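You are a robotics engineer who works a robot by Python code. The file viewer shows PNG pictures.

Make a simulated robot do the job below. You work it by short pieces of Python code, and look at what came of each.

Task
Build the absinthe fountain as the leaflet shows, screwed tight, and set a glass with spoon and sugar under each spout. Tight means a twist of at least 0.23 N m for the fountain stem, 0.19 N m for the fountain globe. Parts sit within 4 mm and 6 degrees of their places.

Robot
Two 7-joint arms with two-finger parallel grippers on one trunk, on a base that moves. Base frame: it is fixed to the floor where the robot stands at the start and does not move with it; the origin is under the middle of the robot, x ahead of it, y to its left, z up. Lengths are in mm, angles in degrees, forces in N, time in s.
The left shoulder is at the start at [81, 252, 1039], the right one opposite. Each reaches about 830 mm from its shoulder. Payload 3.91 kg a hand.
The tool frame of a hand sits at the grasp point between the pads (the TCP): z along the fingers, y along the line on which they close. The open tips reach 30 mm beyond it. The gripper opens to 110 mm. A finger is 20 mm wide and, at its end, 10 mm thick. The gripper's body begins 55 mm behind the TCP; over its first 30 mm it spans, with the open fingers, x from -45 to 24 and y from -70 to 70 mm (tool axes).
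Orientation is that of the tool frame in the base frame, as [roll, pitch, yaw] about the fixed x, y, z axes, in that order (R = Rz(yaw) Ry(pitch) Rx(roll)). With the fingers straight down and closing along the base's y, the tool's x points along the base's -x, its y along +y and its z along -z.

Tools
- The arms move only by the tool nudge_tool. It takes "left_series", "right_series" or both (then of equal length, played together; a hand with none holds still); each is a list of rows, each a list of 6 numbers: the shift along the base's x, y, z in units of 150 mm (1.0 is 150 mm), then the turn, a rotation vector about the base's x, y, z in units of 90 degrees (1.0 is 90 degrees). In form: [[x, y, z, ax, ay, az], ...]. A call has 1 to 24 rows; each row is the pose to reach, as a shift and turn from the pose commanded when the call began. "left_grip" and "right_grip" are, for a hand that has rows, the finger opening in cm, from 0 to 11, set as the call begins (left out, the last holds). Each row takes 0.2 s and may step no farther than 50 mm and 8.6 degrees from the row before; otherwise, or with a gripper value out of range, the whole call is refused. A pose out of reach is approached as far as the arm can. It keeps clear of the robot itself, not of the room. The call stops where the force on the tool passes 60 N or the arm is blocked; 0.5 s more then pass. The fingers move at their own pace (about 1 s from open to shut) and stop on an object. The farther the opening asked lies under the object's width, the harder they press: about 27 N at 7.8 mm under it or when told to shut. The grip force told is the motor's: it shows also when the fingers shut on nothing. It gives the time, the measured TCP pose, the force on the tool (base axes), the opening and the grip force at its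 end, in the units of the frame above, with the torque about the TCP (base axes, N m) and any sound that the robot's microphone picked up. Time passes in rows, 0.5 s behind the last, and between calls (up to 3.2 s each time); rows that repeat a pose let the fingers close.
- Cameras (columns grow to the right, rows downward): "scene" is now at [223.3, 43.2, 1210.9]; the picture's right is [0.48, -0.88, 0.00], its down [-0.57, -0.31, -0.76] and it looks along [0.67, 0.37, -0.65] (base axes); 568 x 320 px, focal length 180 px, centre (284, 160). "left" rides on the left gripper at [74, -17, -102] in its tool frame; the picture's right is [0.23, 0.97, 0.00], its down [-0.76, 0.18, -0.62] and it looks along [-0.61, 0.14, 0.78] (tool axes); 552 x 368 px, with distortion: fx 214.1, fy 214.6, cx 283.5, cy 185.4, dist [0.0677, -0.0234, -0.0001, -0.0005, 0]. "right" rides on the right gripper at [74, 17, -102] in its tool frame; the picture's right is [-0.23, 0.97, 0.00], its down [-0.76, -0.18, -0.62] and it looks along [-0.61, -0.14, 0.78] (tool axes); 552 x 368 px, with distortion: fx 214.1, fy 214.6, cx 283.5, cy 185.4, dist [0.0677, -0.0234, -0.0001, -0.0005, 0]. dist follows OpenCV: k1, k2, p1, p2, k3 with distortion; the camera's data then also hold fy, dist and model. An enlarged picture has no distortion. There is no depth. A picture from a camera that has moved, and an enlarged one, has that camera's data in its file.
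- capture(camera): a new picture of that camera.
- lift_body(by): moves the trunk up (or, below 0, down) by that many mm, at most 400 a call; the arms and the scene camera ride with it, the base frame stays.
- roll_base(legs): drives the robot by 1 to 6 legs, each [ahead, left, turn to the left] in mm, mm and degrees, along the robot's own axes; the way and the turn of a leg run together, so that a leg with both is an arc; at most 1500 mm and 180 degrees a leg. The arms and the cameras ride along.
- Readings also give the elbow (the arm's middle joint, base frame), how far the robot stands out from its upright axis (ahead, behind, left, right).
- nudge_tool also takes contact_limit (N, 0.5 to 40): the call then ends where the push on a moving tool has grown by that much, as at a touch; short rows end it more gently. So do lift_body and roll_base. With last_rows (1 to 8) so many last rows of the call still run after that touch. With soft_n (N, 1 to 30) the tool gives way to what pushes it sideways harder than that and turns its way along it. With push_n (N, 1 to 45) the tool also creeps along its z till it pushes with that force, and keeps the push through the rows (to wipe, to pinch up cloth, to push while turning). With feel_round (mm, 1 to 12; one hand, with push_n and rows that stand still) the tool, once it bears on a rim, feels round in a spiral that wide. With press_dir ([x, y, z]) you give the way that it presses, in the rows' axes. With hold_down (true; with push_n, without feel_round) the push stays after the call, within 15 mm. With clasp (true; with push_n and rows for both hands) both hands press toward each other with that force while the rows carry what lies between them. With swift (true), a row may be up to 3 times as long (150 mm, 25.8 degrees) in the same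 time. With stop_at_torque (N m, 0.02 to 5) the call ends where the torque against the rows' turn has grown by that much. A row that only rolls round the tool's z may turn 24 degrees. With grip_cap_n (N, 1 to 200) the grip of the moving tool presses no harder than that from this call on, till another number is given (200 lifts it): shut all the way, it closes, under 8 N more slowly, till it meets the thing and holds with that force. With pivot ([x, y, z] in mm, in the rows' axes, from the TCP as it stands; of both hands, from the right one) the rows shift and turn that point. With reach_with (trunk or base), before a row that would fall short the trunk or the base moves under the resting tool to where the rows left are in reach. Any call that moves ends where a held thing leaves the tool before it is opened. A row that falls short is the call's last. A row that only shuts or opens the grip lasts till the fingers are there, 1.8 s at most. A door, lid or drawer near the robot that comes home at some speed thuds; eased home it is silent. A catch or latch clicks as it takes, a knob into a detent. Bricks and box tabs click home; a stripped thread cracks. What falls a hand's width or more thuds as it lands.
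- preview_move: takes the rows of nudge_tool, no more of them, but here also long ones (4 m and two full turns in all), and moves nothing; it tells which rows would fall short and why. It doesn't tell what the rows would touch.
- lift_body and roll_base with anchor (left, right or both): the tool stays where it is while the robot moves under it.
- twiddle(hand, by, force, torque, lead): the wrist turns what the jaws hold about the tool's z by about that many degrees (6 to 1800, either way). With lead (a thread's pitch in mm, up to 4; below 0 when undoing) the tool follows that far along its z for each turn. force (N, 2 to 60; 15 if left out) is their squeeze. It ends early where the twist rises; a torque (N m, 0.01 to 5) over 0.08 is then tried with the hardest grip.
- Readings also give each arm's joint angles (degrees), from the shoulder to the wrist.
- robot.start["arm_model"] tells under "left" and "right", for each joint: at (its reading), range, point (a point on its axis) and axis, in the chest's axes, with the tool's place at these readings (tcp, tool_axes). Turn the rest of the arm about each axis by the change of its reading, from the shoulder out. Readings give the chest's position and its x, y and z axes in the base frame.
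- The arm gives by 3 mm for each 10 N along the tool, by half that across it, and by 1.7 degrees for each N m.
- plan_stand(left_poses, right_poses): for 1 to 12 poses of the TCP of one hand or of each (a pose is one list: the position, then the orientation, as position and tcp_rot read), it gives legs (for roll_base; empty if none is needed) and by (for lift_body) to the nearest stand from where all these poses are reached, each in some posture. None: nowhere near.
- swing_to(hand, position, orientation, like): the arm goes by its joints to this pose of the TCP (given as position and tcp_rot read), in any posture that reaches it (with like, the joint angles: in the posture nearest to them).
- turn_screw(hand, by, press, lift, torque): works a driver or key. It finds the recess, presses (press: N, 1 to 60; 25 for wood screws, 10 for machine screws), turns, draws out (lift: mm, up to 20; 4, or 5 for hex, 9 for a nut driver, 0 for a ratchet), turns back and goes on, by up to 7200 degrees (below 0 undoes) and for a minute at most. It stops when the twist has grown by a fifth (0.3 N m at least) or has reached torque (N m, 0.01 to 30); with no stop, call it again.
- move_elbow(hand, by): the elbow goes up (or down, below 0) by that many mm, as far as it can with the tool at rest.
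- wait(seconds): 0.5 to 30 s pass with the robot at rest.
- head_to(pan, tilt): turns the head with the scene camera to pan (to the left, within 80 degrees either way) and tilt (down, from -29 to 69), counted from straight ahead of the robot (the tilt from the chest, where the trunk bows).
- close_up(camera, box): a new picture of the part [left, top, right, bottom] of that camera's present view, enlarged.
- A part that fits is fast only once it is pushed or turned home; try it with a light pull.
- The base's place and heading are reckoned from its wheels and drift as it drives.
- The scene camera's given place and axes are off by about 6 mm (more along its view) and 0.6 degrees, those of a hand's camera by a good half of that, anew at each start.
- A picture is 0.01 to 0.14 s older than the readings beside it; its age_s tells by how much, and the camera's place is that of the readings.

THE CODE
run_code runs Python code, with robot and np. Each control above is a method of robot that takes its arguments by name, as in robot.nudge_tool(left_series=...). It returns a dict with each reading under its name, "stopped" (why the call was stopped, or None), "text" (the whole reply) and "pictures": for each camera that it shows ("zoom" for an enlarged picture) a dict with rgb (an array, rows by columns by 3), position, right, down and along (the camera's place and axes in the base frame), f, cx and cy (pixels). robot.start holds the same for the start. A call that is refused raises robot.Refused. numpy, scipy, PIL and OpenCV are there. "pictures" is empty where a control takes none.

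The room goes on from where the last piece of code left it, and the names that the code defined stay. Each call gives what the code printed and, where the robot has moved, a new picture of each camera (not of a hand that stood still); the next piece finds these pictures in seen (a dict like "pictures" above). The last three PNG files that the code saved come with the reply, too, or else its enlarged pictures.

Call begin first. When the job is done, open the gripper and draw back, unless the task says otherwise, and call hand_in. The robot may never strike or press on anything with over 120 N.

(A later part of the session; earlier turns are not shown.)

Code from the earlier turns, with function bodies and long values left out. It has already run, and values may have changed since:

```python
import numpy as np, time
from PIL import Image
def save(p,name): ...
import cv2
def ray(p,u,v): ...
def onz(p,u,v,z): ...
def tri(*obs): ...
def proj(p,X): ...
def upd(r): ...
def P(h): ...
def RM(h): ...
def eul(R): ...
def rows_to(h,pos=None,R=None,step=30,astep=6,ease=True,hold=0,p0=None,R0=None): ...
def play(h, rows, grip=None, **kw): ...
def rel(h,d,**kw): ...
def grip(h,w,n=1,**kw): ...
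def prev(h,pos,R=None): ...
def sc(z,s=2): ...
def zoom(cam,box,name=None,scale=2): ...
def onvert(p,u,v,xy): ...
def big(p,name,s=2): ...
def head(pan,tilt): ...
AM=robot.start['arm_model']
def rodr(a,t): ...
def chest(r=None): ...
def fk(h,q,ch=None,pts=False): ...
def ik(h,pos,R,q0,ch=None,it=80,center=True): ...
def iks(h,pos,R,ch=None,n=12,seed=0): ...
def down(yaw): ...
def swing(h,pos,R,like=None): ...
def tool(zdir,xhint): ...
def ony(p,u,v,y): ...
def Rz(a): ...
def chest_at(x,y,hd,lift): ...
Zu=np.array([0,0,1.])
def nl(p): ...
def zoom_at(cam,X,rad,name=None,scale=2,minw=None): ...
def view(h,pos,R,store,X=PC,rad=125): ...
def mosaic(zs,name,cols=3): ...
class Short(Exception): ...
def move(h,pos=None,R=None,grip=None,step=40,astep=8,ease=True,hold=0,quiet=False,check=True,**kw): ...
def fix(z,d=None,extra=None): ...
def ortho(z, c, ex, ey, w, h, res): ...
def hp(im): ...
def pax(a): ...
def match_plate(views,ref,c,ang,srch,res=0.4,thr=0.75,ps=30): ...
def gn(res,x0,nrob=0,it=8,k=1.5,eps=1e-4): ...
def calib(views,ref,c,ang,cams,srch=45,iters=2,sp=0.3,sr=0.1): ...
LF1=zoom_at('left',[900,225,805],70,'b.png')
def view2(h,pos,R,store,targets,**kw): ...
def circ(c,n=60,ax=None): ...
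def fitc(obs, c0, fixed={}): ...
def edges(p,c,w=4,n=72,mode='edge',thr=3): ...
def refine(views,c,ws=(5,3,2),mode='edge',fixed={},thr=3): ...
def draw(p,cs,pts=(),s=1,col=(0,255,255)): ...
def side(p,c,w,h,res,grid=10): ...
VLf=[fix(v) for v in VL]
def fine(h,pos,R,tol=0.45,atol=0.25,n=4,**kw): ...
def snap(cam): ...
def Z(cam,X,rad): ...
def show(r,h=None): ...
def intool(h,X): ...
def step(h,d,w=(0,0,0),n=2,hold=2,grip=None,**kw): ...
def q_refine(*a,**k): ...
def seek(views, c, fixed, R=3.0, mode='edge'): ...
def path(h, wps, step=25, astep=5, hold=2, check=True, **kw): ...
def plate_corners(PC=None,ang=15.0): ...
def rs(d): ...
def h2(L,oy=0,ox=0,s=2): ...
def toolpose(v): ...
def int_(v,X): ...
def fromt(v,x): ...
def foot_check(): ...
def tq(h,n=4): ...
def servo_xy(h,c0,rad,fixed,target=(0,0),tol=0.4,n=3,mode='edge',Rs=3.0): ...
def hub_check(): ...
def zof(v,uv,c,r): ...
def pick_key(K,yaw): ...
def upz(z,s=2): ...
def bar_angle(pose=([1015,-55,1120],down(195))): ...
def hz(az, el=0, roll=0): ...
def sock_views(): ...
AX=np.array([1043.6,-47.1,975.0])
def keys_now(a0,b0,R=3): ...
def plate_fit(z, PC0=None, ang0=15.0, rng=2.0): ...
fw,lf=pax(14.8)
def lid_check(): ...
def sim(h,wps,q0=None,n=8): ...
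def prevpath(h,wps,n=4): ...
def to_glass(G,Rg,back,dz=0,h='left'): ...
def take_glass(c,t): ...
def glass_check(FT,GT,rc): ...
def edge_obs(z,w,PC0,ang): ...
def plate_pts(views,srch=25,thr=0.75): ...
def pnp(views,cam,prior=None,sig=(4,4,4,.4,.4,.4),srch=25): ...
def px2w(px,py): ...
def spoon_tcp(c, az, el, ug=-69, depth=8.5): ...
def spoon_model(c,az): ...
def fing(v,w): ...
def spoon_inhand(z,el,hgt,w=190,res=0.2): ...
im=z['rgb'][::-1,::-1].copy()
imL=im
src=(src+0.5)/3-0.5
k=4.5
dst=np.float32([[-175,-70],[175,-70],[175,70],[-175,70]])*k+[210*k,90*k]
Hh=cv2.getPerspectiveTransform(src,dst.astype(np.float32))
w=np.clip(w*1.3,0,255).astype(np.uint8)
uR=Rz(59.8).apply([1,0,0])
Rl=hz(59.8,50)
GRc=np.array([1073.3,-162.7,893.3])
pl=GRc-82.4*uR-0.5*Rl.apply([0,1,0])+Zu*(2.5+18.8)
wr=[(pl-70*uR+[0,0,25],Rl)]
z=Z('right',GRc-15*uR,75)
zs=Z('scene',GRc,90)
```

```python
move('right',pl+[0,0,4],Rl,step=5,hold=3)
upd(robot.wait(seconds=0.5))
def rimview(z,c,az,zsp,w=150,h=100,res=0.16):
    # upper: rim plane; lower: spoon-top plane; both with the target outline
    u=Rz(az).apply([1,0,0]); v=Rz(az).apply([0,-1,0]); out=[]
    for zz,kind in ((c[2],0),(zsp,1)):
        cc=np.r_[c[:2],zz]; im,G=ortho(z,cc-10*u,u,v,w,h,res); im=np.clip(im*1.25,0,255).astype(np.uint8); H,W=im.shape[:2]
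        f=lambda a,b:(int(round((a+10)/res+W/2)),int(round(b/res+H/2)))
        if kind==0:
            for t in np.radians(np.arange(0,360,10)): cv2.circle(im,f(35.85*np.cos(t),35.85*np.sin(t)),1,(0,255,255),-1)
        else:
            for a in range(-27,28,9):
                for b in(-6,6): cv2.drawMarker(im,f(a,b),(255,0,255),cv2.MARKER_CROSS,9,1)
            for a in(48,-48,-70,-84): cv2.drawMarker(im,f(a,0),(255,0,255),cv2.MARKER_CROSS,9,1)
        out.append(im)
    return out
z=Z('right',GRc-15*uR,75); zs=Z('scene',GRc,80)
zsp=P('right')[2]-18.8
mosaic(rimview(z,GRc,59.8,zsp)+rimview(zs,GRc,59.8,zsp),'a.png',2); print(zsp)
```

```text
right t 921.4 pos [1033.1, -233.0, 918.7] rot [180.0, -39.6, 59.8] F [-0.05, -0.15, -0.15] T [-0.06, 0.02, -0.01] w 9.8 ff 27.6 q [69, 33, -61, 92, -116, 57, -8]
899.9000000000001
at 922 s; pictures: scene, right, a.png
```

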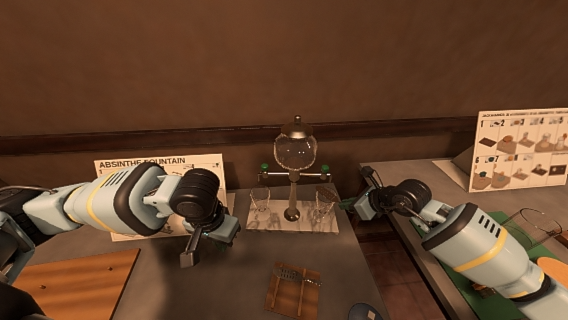

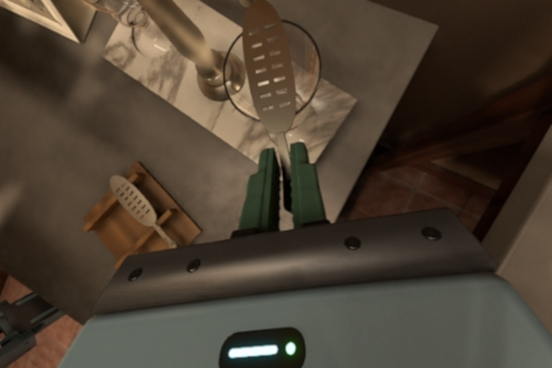

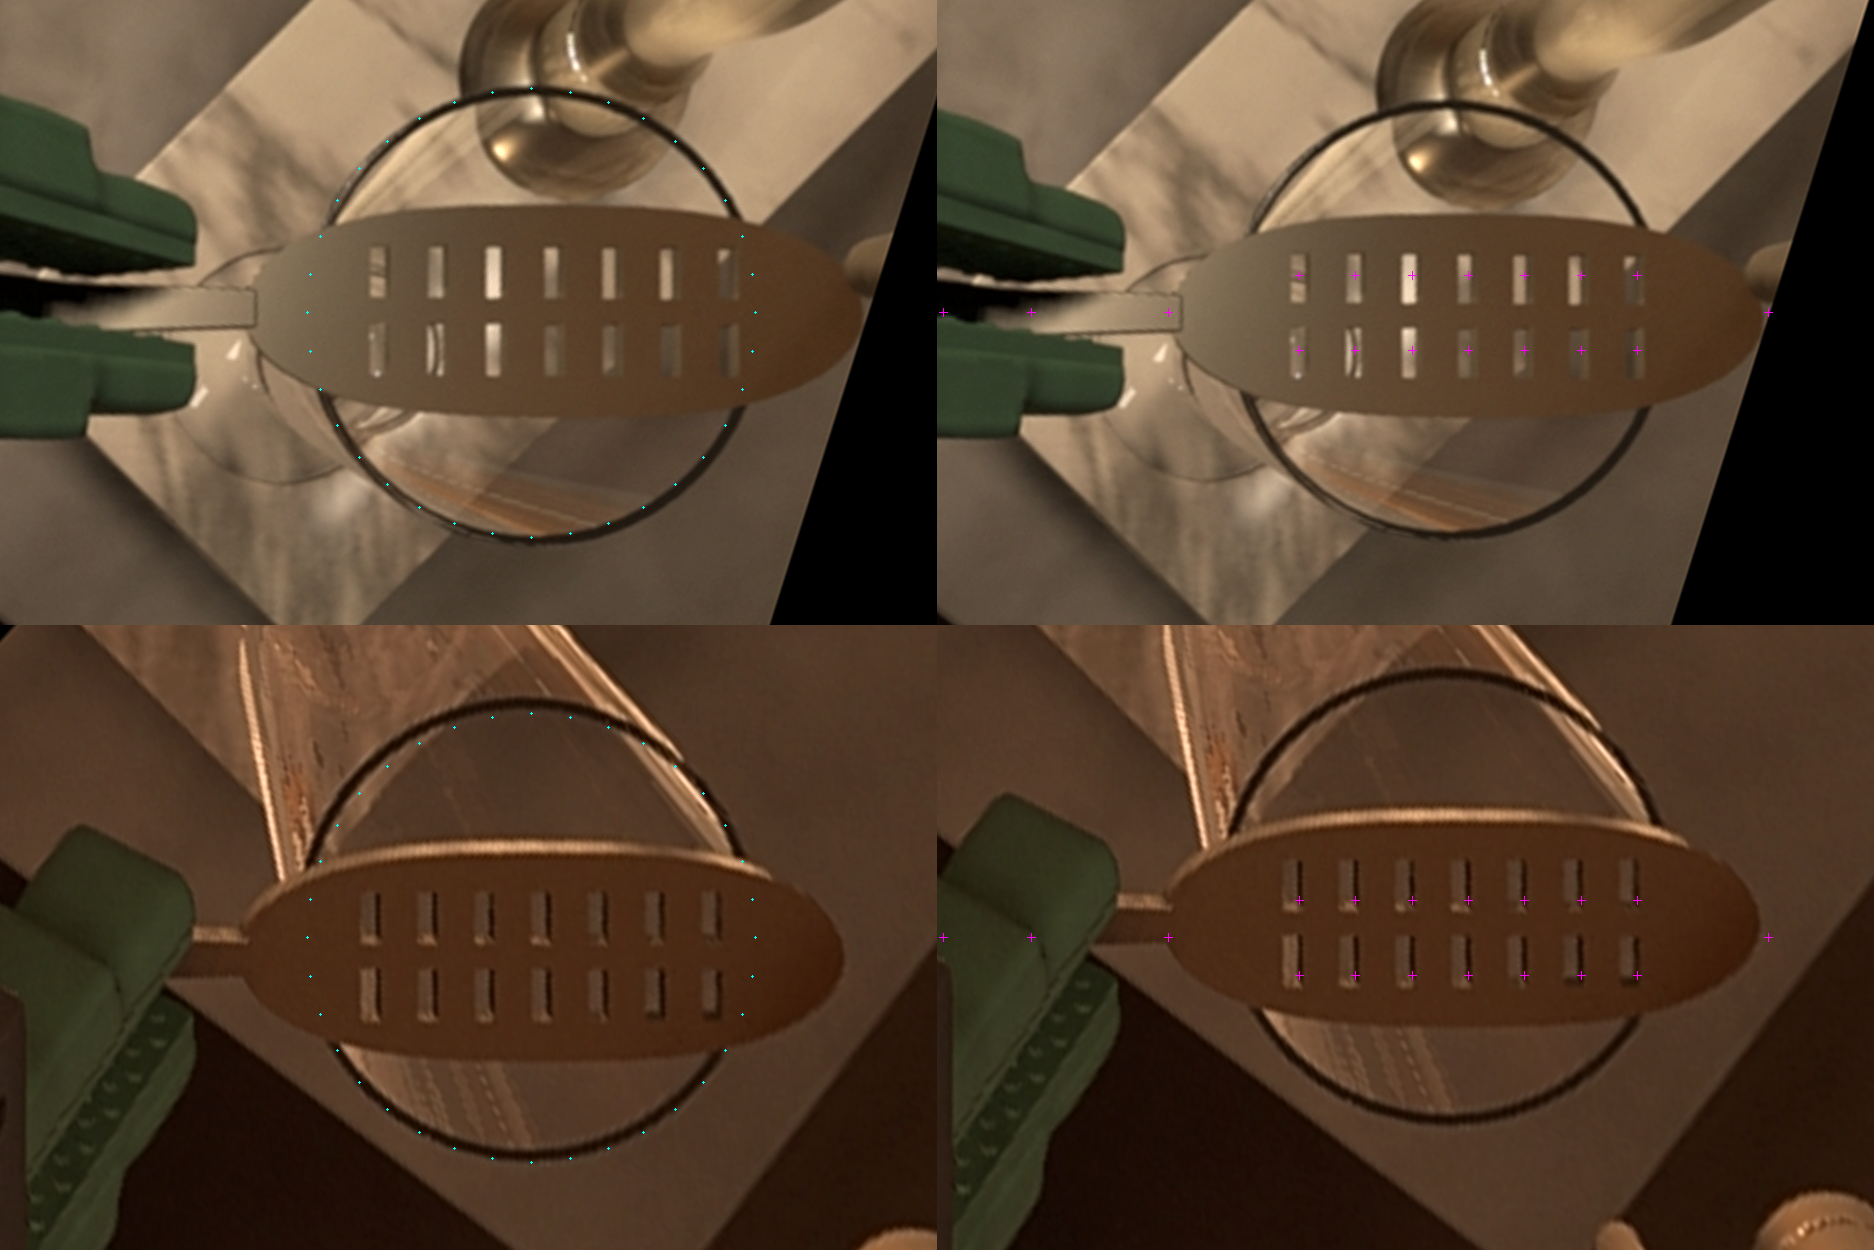

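```python
step('right',0.6*uR,n=1,hold=2)
r=step('right',[0,0,-6],n=15,hold=2,contact_limit=1.0); show(r,'right')
r=upd(robot.wait(seconds=0.7)); show(r,'right')
z=Z('right',GRc-15*uR,75); zs=Z('scene',GRc,80)
zsp=P('right')[2]-18.8
mosaic(rimview(z,GRc,59.8,896)+rimview(zs,GRc,59.8,896),'a.png',2); print(zsp)
```

```text
right t 926.0 pos [1031.9, -233.9, 914.6] rot [179.8, -39.7, 59.6] F [-0.3, -0.6, 0.5] T [0.07, -0.05, 0.0] w 9.8 ff 26.8 q [69, 33, -61, 92, -116, 57, -9]
  STOP: stopped in row 13 (right hand): the force on the tool changed by as much as was asked; the commanded pose now lies on the row's line, as far along as the tool got {'stopped in row 13 (right hand)': "the force on the tool changed by as much as was asked; the commanded pose now lies on the row's line, as far along as the tool got"}
right t 926.7 pos [1031.9, -233.9, 914.7] rot [179.8, -39.7, 59.7] F [-0.18, 0.14, 0.42] T [0.03, 0.01, 0.01] w 9.8 ff 26.7 q [69, 33, -61, 92, -116, 57, -9]
895.9000000000001
at 927 s; pictures: scene, right, a.png
```

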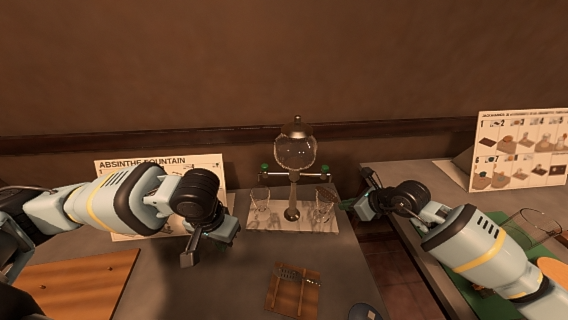

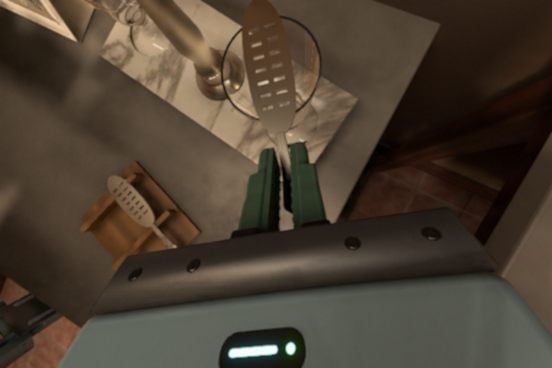

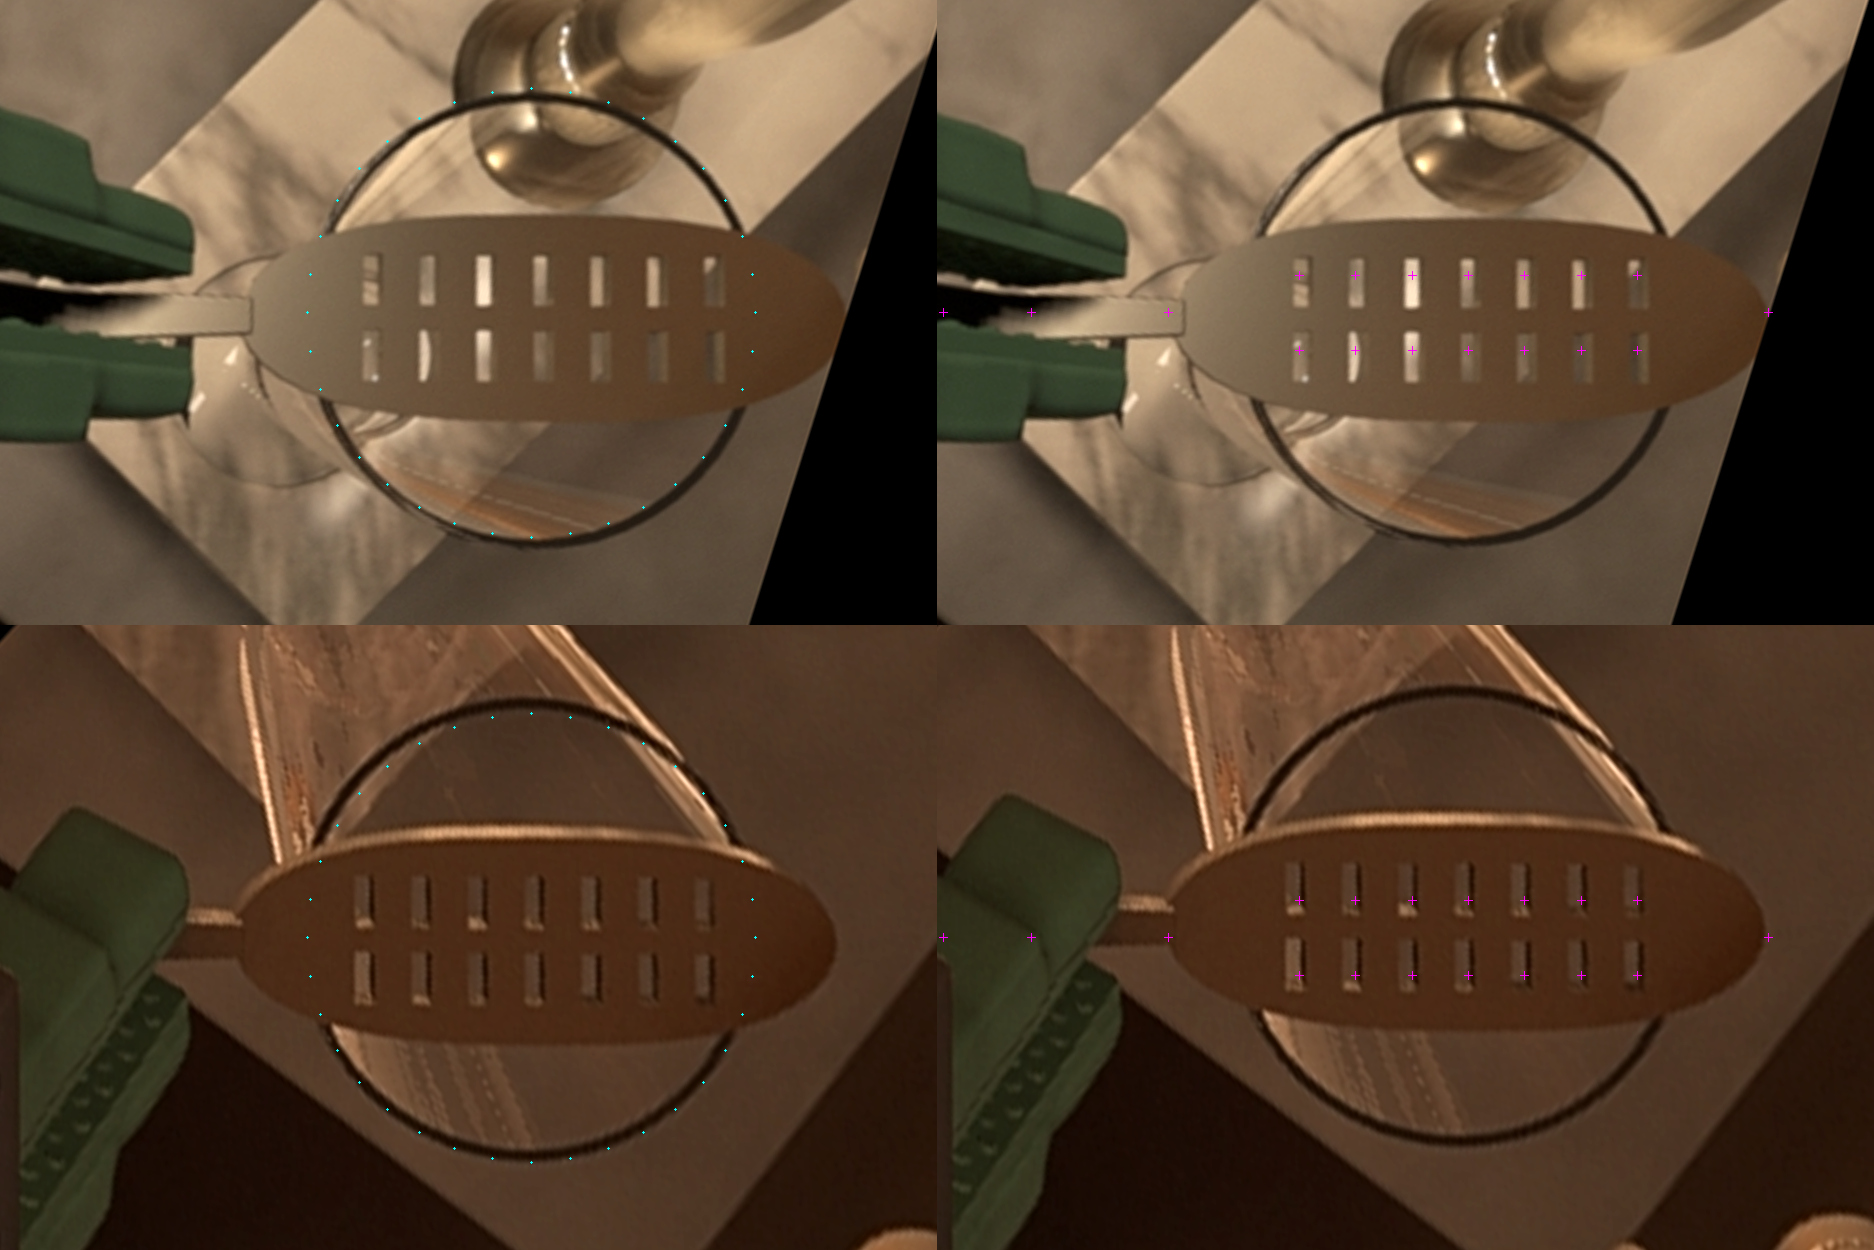

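```python
grip('right',14,n=4)
grip('right',34,n=3)
r=upd(robot.wait(seconds=1.0)); show(r,'right')
z=Z('right',GRc-15*uR,75); zs=Z('scene',GRc,80)
mosaic([rimview(z,GRc,59.8,896)[0],rimview(zs,GRc,59.8,896)[1]],'a.png',2)
```

```text
right t 927.8 pos [1032.0, -233.9, 914.7] rot [179.8, -39.7, 59.7] F [0.02, -0.02, 0.08] T [0.01, 0.0, 0.01] w 13.5 ff 0.0 q [69, 33, -61, 92, -116, 57, -9]
right t 928.8 pos [1032.0, -233.9, 914.7] rot [179.8, -39.7, 59.7] F [0.1, -0.06, 0.33] T [0.03, 0.01, -0.01] w 33.9 ff 0.2 q [69, 33, -61, 92, -116, 57, -9]
right t 929.8 pos [1032.0, -233.9, 914.7] rot [179.8, -39.7, 59.7] F [0.04, 0.08, -0.03] T [0.02, 0.02, -0.01] w 33.9 ff 0.1 q [69, 33, -61, 92, -116, 57, -9]
at 930 s; pictures: scene, right, a.png
```

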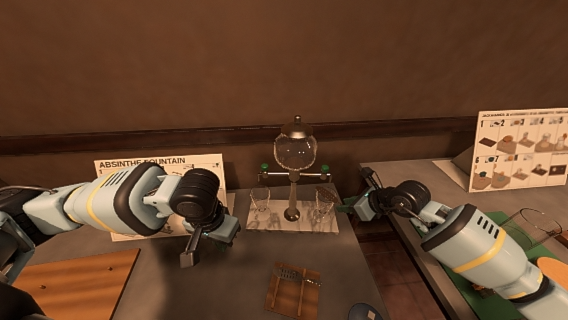

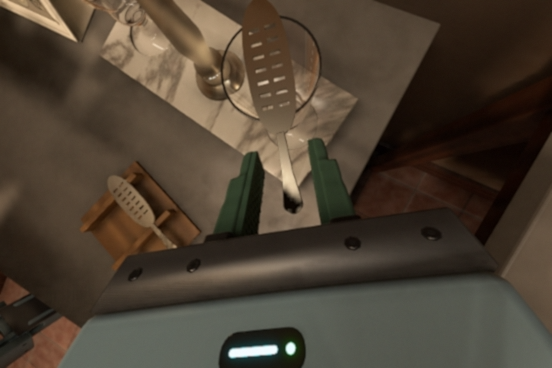

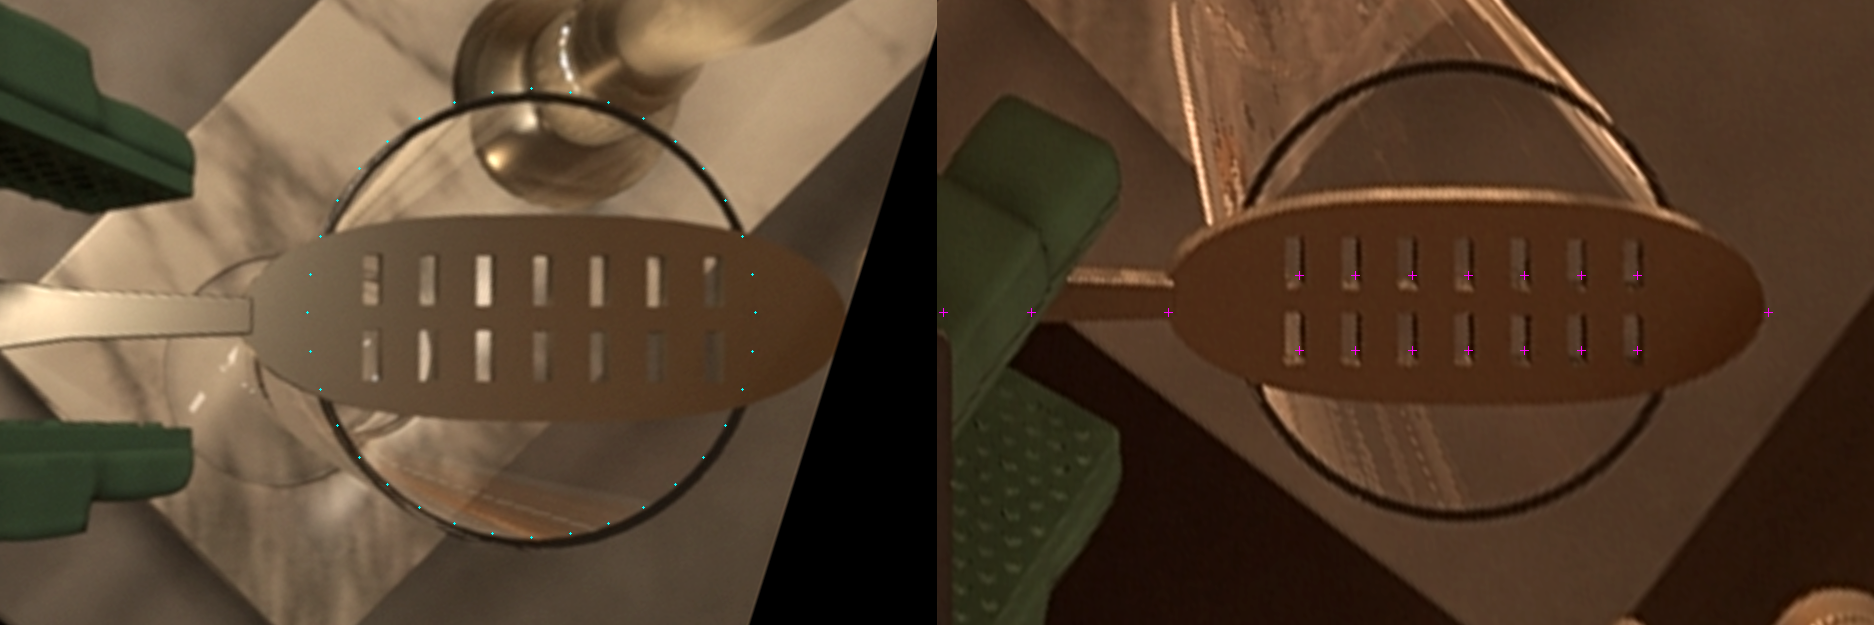

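```python
move('right',P('right')+[0,0,28]-8*uR,Rl,step=8,hold=1)
wr=[(pl-90*uR+[0,0,60],Rl),([1020,-400,1000],hz(45,40))]
sim('right',wr); path('right',wr)
def nullscan(h,pos,R,n=30):
    s=iks_nc(h,pos,R,n)
    return s
def iks_nc(h,pos,R,n=30,seed=0):
    rng=np.random.default_rng(seed); lo,hi=np.array(AM[h]['range']).T; out=[]
    for i in range(n):
        q,e,m=ik(h,np.array(pos,float),R,lo+(hi-lo)*rng.uniform(.05,.95,7),center=False)
        if e<1 and not any(np.abs(q-o[0]).max()<10 for o in out): out.append((q,m,fk(h,q,None,True)[2][3]))
    return sorted(out,key=lambda o:o[0][2])
GLc=np.array([1012.5,68.4,893.3])
for el in (55,70):
    p,R=spoon_tcp([831,-91.4,764],93.3,el); print('pick',el)
    for o in iks_nc('left',p,R): print('  ',o[0].round(),round(o[1]),o[2].round())
    p,R=spoon_tcp(GLc,-30.2,el); print('place',el)
    for o in iks_nc('left',p,R): print('  ',o[0].round(),round(o[1]),o[2].round())
```

```text
right t 931.4 pos [1028.5, -240.6, 942.4] rot [-179.7, -40.1, 59.4] F [0.1, -0.2, 0.4] T [0.02, -0.02, -0.02] w 33.9 ff 0.0 q [70, 35, -59, 95, -114, 60, -7]
[ 986.15 -311.45  974.6 ] [  78.   52.  -69.  109. -104.   53.   -4.] err 0.0 margin 35 elbow [ 730. -656. 1113.]
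[1020. -400. 1000.] [  75.   64.  -65.  109. -105.   39.    0.] err 0.0 margin 34 elbow [ 680. -700. 1133.]
right t 934.1 pos [1019.9, -399.0, 999.8] rot [179.9, -49.7, 45.2] F [-0.18, 0.02, -0.6] T [-0.03, -0.02, -0.01] w 33.9 ff 0.1 q [61, 60, -47, 109, -108, 48, -3]
pick 55
   [  97.  -23. -136.   63.   99.  -84.   -3.] 0 [ 785.  -51. 1139.]
place 55
   [ 130.   49. -147.  115. -136.   21.   63.] 0 [ 695.  336. 1277.]
   [ 127.   52. -143.  115.   48.  -24. -123.] 4 [ 689.  344. 1264.]
   [ 124.   54. -139.  115. -130.   26.   52.] 8 [ 683.  351. 1253.]
   [  80.   63.  -83.  115. -123.   47.   26.] 29 [ 631.  374. 1135.]
   [  45.   52.  -37.  115. -128.   66.   10.] 29 [ 597.  338. 1028.]
   [  42.   49.  -33.  115.   51.  -69. -172.] 0 [ 594.  330. 1016.]
   [  34.   35.  -16.  115. -135.   81.   -3.] 29 [583. 273. 957.]
   [ 32.  30. -11. 115.  42. -85. 172.] 0 [582. 247. 939.]
   [  31.   17.   -2.  115. -145.   93.  -18.] 19 [585. 187. 912.]
   [  34.   -6.   16.  115.   16. -104.  138.] 11 [610.  62. 903.]
   [  34.   -6.   16.  115. -164.  104.  -42.] 0 [610.  61. 904.]
   [ -46.  136.   26.  115. -146.   17.   77.] 11 [ 708.  318. 1299.]
   [  41.  -23.   31.  115.   -1. -107.  118.] 0 [643. -25. 938.]
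   [ -58.  125.   44.  115. -129.   27.   50.] 8 [ 679.  354. 1245.]
pick 70
   [ 111.  -23. -145.   78.  111.  -57.   -1.] 0 [ 795.  -47. 1205.]
   [  58.   -4.  -73.   78.   31. -113.  -20.] 2 [710.  44. 967.]
   [  31.  -23.  -35.   78.  -28. -114.  -58.] 0 [590. -58. 928.]
place 70
   [ 132.   41. -147.  109.  -97.   29.   34.] 0 [ 723.  303. 1301.]
   [ 106.   55. -109.  109. -107.   53.   26.] 35 [ 685.  351. 1198.]
   [  79.   56.  -75.  109. -114.   68.   20.] 35 [ 662.  351. 1120.]
   [  57.   47.  -44.  109. -123.   83.   11.] 32 [ 643.  322. 1041.]
   [  52.   44.  -37.  109.   54.  -88. -172.] 0 [ 639.  308. 1019.]
   [  50.   41.  -33.  109. -128.   90.    6.] 25 [ 636.  299. 1007.]
   [  42.   27.  -16.  109. -140.  102.   -6.] 13 [630. 235. 952.]
   [  41.   24.  -14.  109.   37. -104.  172.] 0 [630. 222. 945.]
   [  40.   17.   -7.  109. -150.  109.  -15.] 6 [630. 182. 928.]
   [  39.    4.    3.  109. -164.  114.  -29.] 0 [637. 116. 916.]
   [-44. 144.  26. 109. -94.  23.  35.] 3 [ 733.  281. 1323.]
   [ 47. -23.  27. 109. 163. 113. -62.] 0 [669. -25. 954.]
   [  47.  -23.   27.  109.  -17. -113.  118.] 0 [669. -25. 954.]
at 934 s; pictures: scene, right
```

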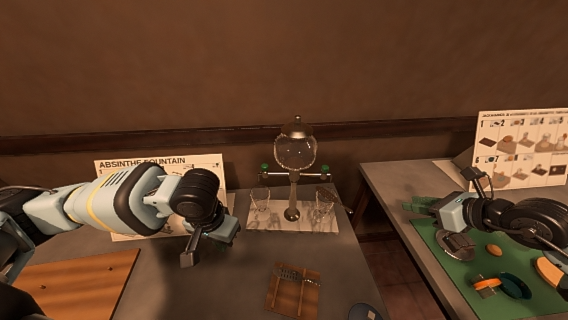

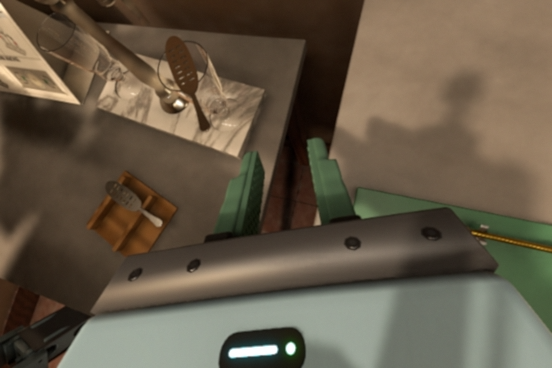

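```python
a=Z('right',[950,175,850],170); b=Z('scene',[960,200,900],200); c=Z('left',[920,200,770],110)
pts=[[910,160,742],[965,185,910],[1000,190,1030]]
mosaic([draw(x,[],pts,s=1.7) for x in (a,b,c)],'a.png',2); LV=(a,b,c)
```

```text
at 934 s; pictures: a.png
```

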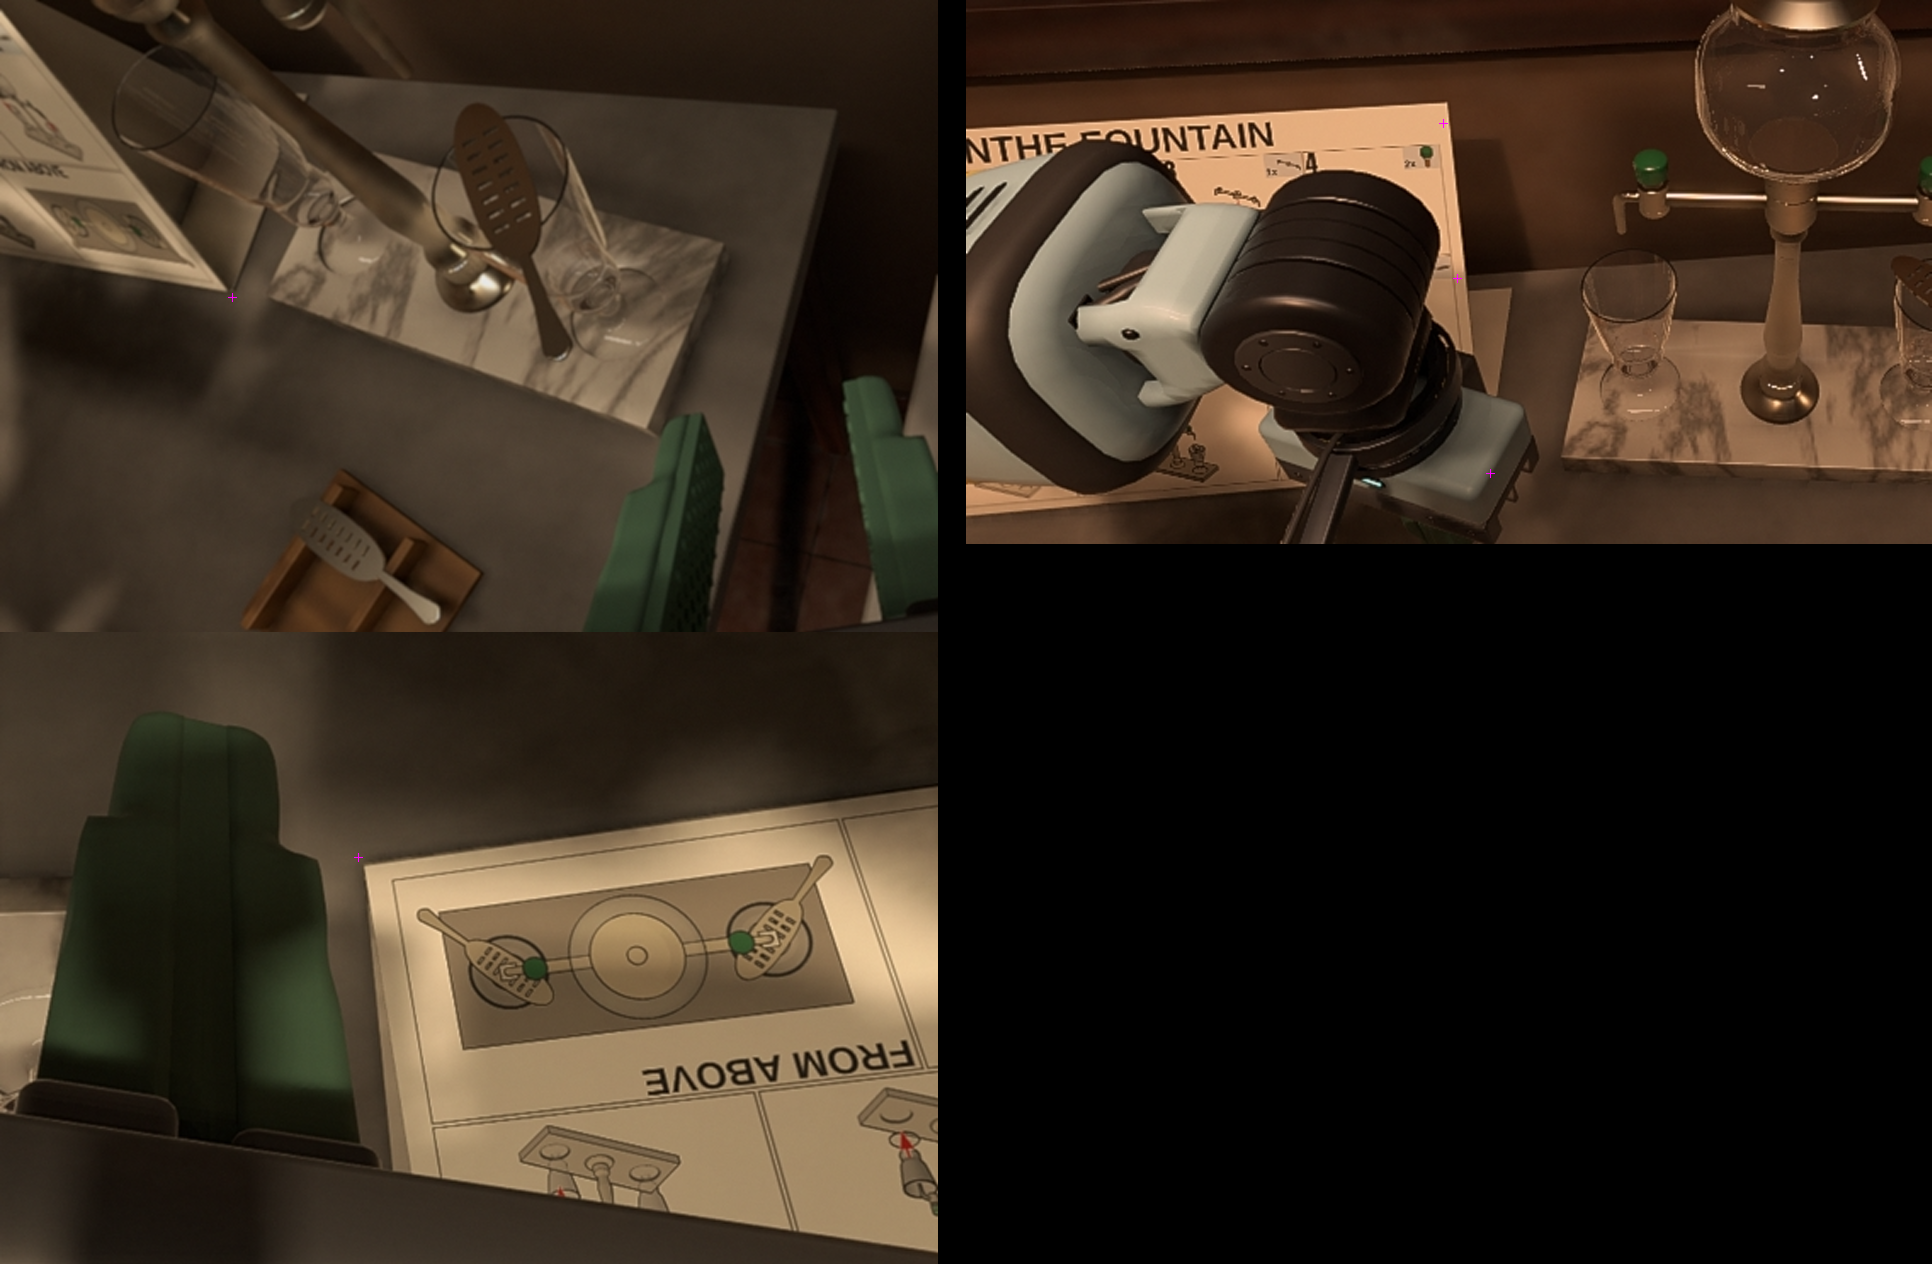

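```python
a,b,c=LV
f=lambda x,y,ox=0,oy=0:((x-ox+0.5)/1.7-0.5,(y-oy+0.5)/1.7-0.5)
BR,res=tri((a,*f(229,291)),(c,*f(366,866,0,632))); print(BR,res)
B2=onz(c,*f(937,787,0,632),BR[2]); print(B2); eb=(B2-BR)/np.linalg.norm(B2-BR); print('bottom dir',np.degrees(np.arctan2(eb[1],eb[0])))
def rdir(p,uv):
    X=onz(p,*uv,0); d=X-p['position']; return d/np.linalg.norm(d)
n1=np.cross(rdir(a,f(229,291)),rdir(a,f(3,14))); n2=np.cross(rdir(b,f(1447,103,966)),rdir(b,f(1473,340,966))); n3=np.cross(rdir(c,f(366,866,0,632)),rdir(c,f(409,1170,0,632)))
A=np.array([n/np.linalg.norm(n) for n in(n1,n2,n3)]); eu=np.linalg.svd(A)[2][-1]; eu*=np.sign(eu[2]); print('up dir',eu,A@eu,eu@eb)
d=rdir(b,f(1447,103,966)); t=np.linalg.lstsq(np.c_[eu,-d],b['position']-BR,rcond=None)[0]; TR=BR+t[0]*eu; print('top right',TR,t[0])
LEAF=(BR,eb,eu,t[0])
def dleaf(X):
    X=np.atleast_2d(X)-BR; s=np.clip(X@eb,0,460); tt=np.clip(X@eu,0,LEAF[3]); return np.linalg.norm(X-s[:,None]*eb-tt[:,None]*eu,axis=1)
def handpts(h,p,R):
    g=np.array([[x,y,z] for x in np.linspace(-45,24,5) for y in np.linspace(-70,70,9) for z in(-55,-70,-85)]+[[x,y,z] for x in (-45,0,45) for y in np.linspace(-70,70,9) for z in(-100,-130)]+[[45*np.cos(t),45*np.sin(t),z] for t in np.arange(0,6.28,.5) for z in(-160,-200,-240,-280)])
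    cam=np.array([[74+dx,(-17 if h=='left' else 17)+dy,-102+dz] for dx in(-25,25) for dy in(-25,25) for dz in(-25,25)])
    return p+R.apply(g),p+R.apply(cam)
def dfount(X):
    X=np.atleast_2d(X); q=X-np.r_[AX[:2],0]; a_=q@fw; b_=q@lf; z_=X[:,2]
    dg=np.linalg.norm(np.c_[a_,b_,z_-np.clip(z_,1085,1125)],axis=1)-63
    db=np.linalg.norm(np.c_[a_,b_-np.clip(b_,-120,120),z_-988],axis=1)-8
    dk=np.linalg.norm(np.c_[a_,np.abs(b_)-95,z_-np.clip(z_,975,1020)],axis=1)-12
    dsp=np.linalg.norm(np.c_[a_,np.abs(b_)-120,z_-np.clip(z_,953,990)],axis=1)-4
    return np.min([dg,db,dk,dsp],0)
for el in (50,55,60,65,70):
    p,R=spoon_tcp(GLc+[0,0,1],-30.2,el,ug=-71,depth=10); g,cm=handpts('left',p,R)
    print(el,p,'leaflet',dleaf(g).min().round(),dleaf(cm).min().round(),'fountain',dfount(g).min().round(),dfount(cm).min().round(),dfount(cm+[0,0,20]).min().round())
```

```text
[912.41 163.91 743.74] [0.46, 0.46]
[837.76 342.66 743.74]
bottom dir 112.66636576979973
up dir [0.46 0.19 0.87] [-0.   -0.01 -0.01] -0.0036687072105171213
top right [1049.04  219.78 1005.19] 300.24503865893945
50 [939.57 110.85 913.71] leaflet 68.0 104.0 fountain 95.0 66.0 73.0
55 [940.2  110.48 914.61] leaflet 67.0 102.0 fountain 89.0 55.0 62.0
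60 [940.67 110.21 915.28] leaflet 65.0 100.0 fountain 83.0 44.0 51.0
65 [940.76 110.15 915.72] leaflet 64.0 99.0 fountain 78.0 33.0 40.0
70 [940.09 110.54 915.91] leaflet 62.0 98.0 fountain 73.0 24.0 30.0
at 934 s; pictures: none, as the robot has not moved
```

```python
EL=60
ppL,RpL=spoon_tcp([831,-91.6,764],93.3,EL,ug=-71,depth=10); print(ppL)
plL,RlL=spoon_tcp(GLc+[0,0,1],-30.2,EL,ug=-71,depth=10)
uL=Rz(-30.2).apply([1,0,0])
w1=[([815,-50,930],hz(135,80)),(ppL+[0,0,90],RpL)]
w2=[(ppL,RpL),(ppL+[0,0,110],RpL),([830,-70,935],hz(50,EL)),([835,50,940],hz(5,EL)),(plL-70*uL+[0,0,22],RlL),(plL,RlL)]
sim('left',w1+w2)
for p,R in w1+w2:
    g,cm=handpts('left',np.array(p,float),R); print(dleaf(np.r_[g,cm]).min().round(),dfount(np.r_[g,cm]).min().round())
print(prevpath('left',w1+w2))
```

```text
[ 835.78 -174.58  784.98]
[815. -50. 930.] [ 102.   27. -102.  115.   86.  -87.   40.] err 0.0 margin 13 elbow [ 788.  225. 1180.]
[ 835.78 -174.58  874.98] [  99.  -10. -112.   80.   87.  -98.    3.] err 0.0 margin 13 elbow [ 809.   15. 1156.]
[ 835.78 -174.58  784.98] [  83.  -11. -110.   68.   71.  -98.   -3.] err 0.0 margin 12 elbow [ 781.    7. 1072.]
[ 835.78 -174.58  894.98] [ 102.  -10. -111.   82.   89.  -99.    3.] err 0.0 margin 13 elbow [ 812.   17. 1170.]
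[830. -70. 935.] [ 114.    9. -117.  119.   71.  -92.  -21.] err 0.0 margin 15 elbow [ 817.  129. 1238.]
[835.  50. 940.] [  98.   52. -105.  140.   38.  -82.  -84.] err 0.0 margin 4 elbow [ 695.  340. 1169.]
[880.17 145.42 937.28] [  89.   74.  -91.  125.   62.  -50. -155.] err 0.0 margin 5 elbow [ 582.  401. 1176.]
[940.67 110.21 915.28] [  94.   61.  -98.  113.   62.  -48. -152.] err 0.0 margin 17 elbow [ 651.  370. 1166.]
249.0 73.0
366.0 153.0
335.0 167.0
374.0 146.0
303.0 117.0
209.0 125.0
112.0 116.0
65.0 44.0
every row is in reach
at 934 s; pictures: scene
```

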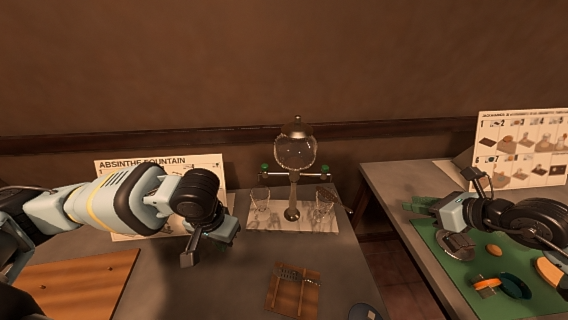

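```python
path('left',w1,step=25,astep=6)
grip('left',30,n=3,grip_cap_n=26)
move('left',ppL+[0,0,25],RpL,step=15,hold=3); upd(robot.wait(seconds=0.5))
z=Z('left',[835,-140,765],60); z2=Z('left',[833,-125,765],85)
s,o=spoon_model([831,-91.6,765.5],93.3)
mosaic([draw(z,fing(z,30.1),np.r_[s,o],s=1.7),spoon_inhand(z2,EL,P('left')[2]-765.5)],'a.png',2)
```

```text
left t 938.4 pos [836.9, -173.2, 873.6] rot [179.9, -30.1, 93.2] F [0.2, -0.2, -0.12] T [0.02, 0.01, 0.01] w 0.1 ff 20.8 q [94, -8, -107, 80, 80, -103, 2]
left t 939.6 pos [836.9, -173.3, 873.6] rot [179.9, -30.1, 93.2] F [0.01, 0.16, 0.1] T [-0.03, -0.02, -0.01] w 29.9 ff 0.0 q [94, -8, -107, 80, 80, -103, 2]
left t 941.7 pos [835.2, -174.0, 810.5] rot [179.8, -30.1, 93.4] F [-0.15, -0.08, 0.09] T [0.04, -0.04, 0.0] w 29.9 ff 0.1 q [89, -11, -112, 72, 76, -98, 0]
at 942 s; pictures: scene, left, a.png
```

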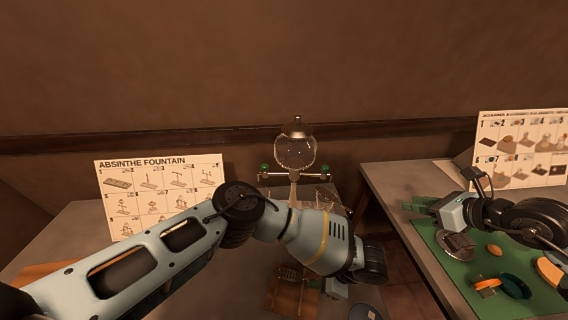

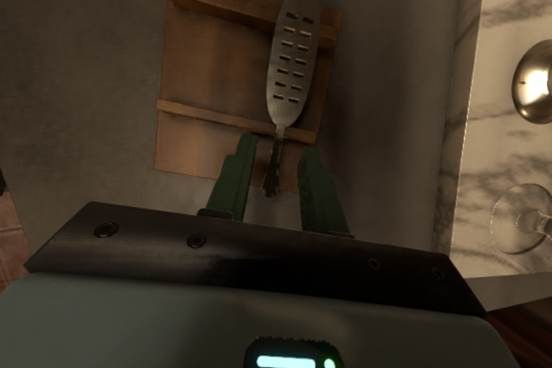

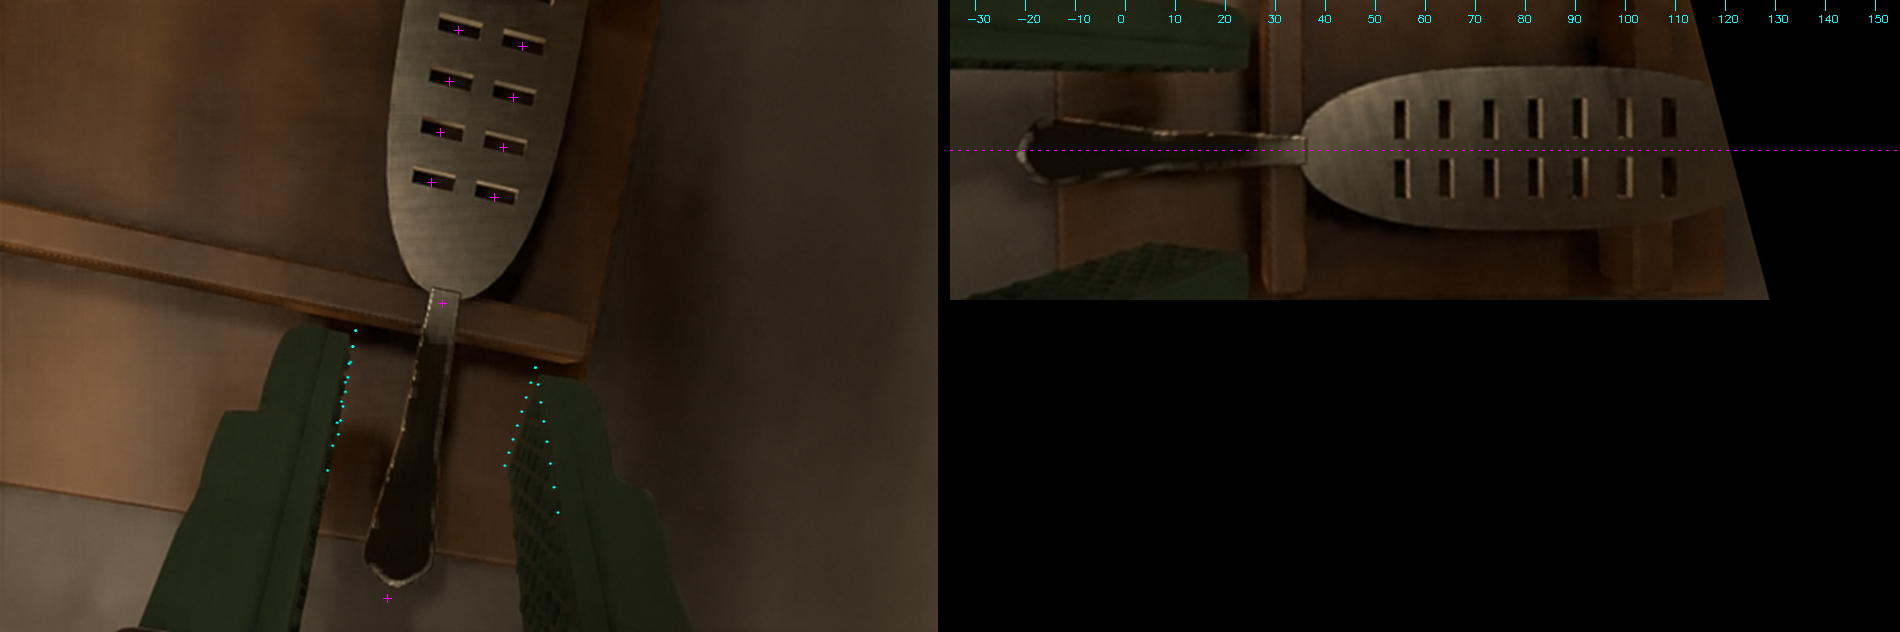

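```python
move('left',ppL+[0,0,-0.5],RpL,step=5,hold=3,contact_limit=3); upd(robot.wait(seconds=0.5))
z2=Z('left',[833,-130,765],75)
hL=P('left')[2]-765.5; print(hL)
mosaic([spoon_inhand(z2,EL,hL)],'a.png',1)
```

```text
left t 944.6 pos [835.3, -175.7, 785.3] rot [-179.6, -29.9, 93.5] F [-0.2, -0.41, -0.23] T [0.02, 0.0, 0.02] w 29.9 ff 0.1 q [86, -12, -114, 67, 75, -95, -2]
19.899999999999977
at 945 s; pictures: scene, left, a.png
```

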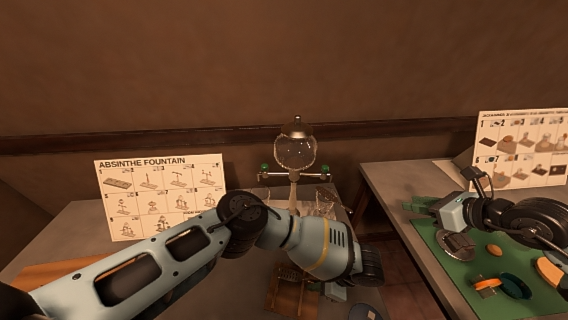

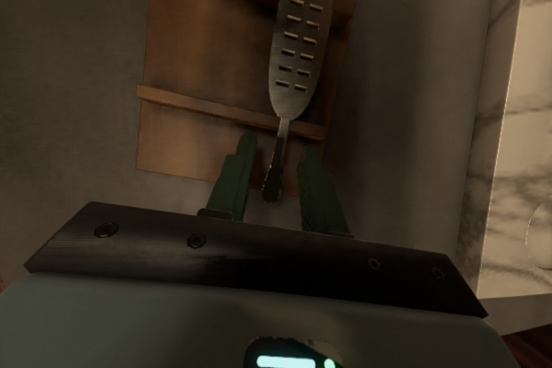

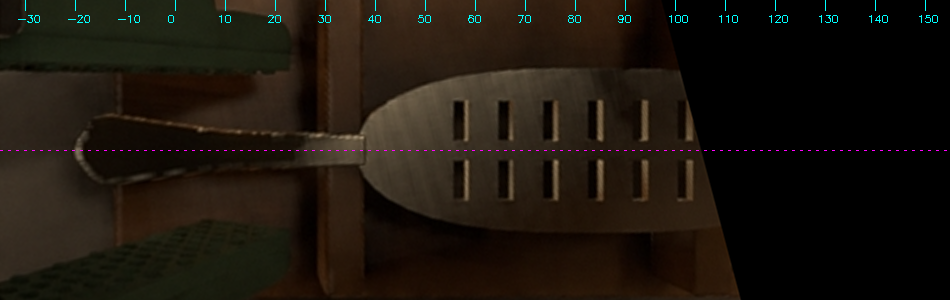

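```python
grip('left',0,n=1,grip_cap_n=26)
r=upd(robot.wait(seconds=0.5)); show(r,'left')
za=Z('left',[833,-130,765],75); ia=spoon_inhand(za,EL,hL)
r=step('left',[0,0,20],n=5,hold=2); show(r,'left')
r=upd(robot.wait(seconds=0.7)); show(r,'left')
zb=Z('left',[833,-130,785],75); ib=spoon_inhand(zb,EL,hL)
mosaic([ia,ib],'b.png',1)
```

```text
left t 946.1 pos [835.3, -175.7, 785.4] rot [-179.6, -29.9, 93.5] F [-0.01, 0.16, 0.12] T [0.01, 0.03, 0.04] w 10.9 ff 26.9 q [86, -12, -114, 67, 75, -95, -2]
left t 946.6 pos [835.3, -175.7, 785.4] rot [-179.6, -29.9, 93.5] F [-0.14, 0.18, -0.04] T [-0.01, 0.05, -0.03] w 10.9 ff 27.0 q [86, -12, -114, 67, 75, -95, -2]
left t 948.1 pos [835.3, -175.8, 804.8] rot [-179.6, -29.9, 93.5] F [0.03, 0.09, 0.08] T [-0.01, -0.01, 0.0] w 10.9 ff 26.9 q [87, -11, -112, 71, 76, -97, -1]
left t 948.8 pos [835.3, -176.0, 804.8] rot [-179.6, -29.9, 93.5] F [-0.15, -0.14, -0.08] T [-0.02, -0.02, -0.01] w 10.9 ff 26.8 q [87, -11, -112, 70, 76, -97, -1]
at 949 s; pictures: scene, left, b.png
```

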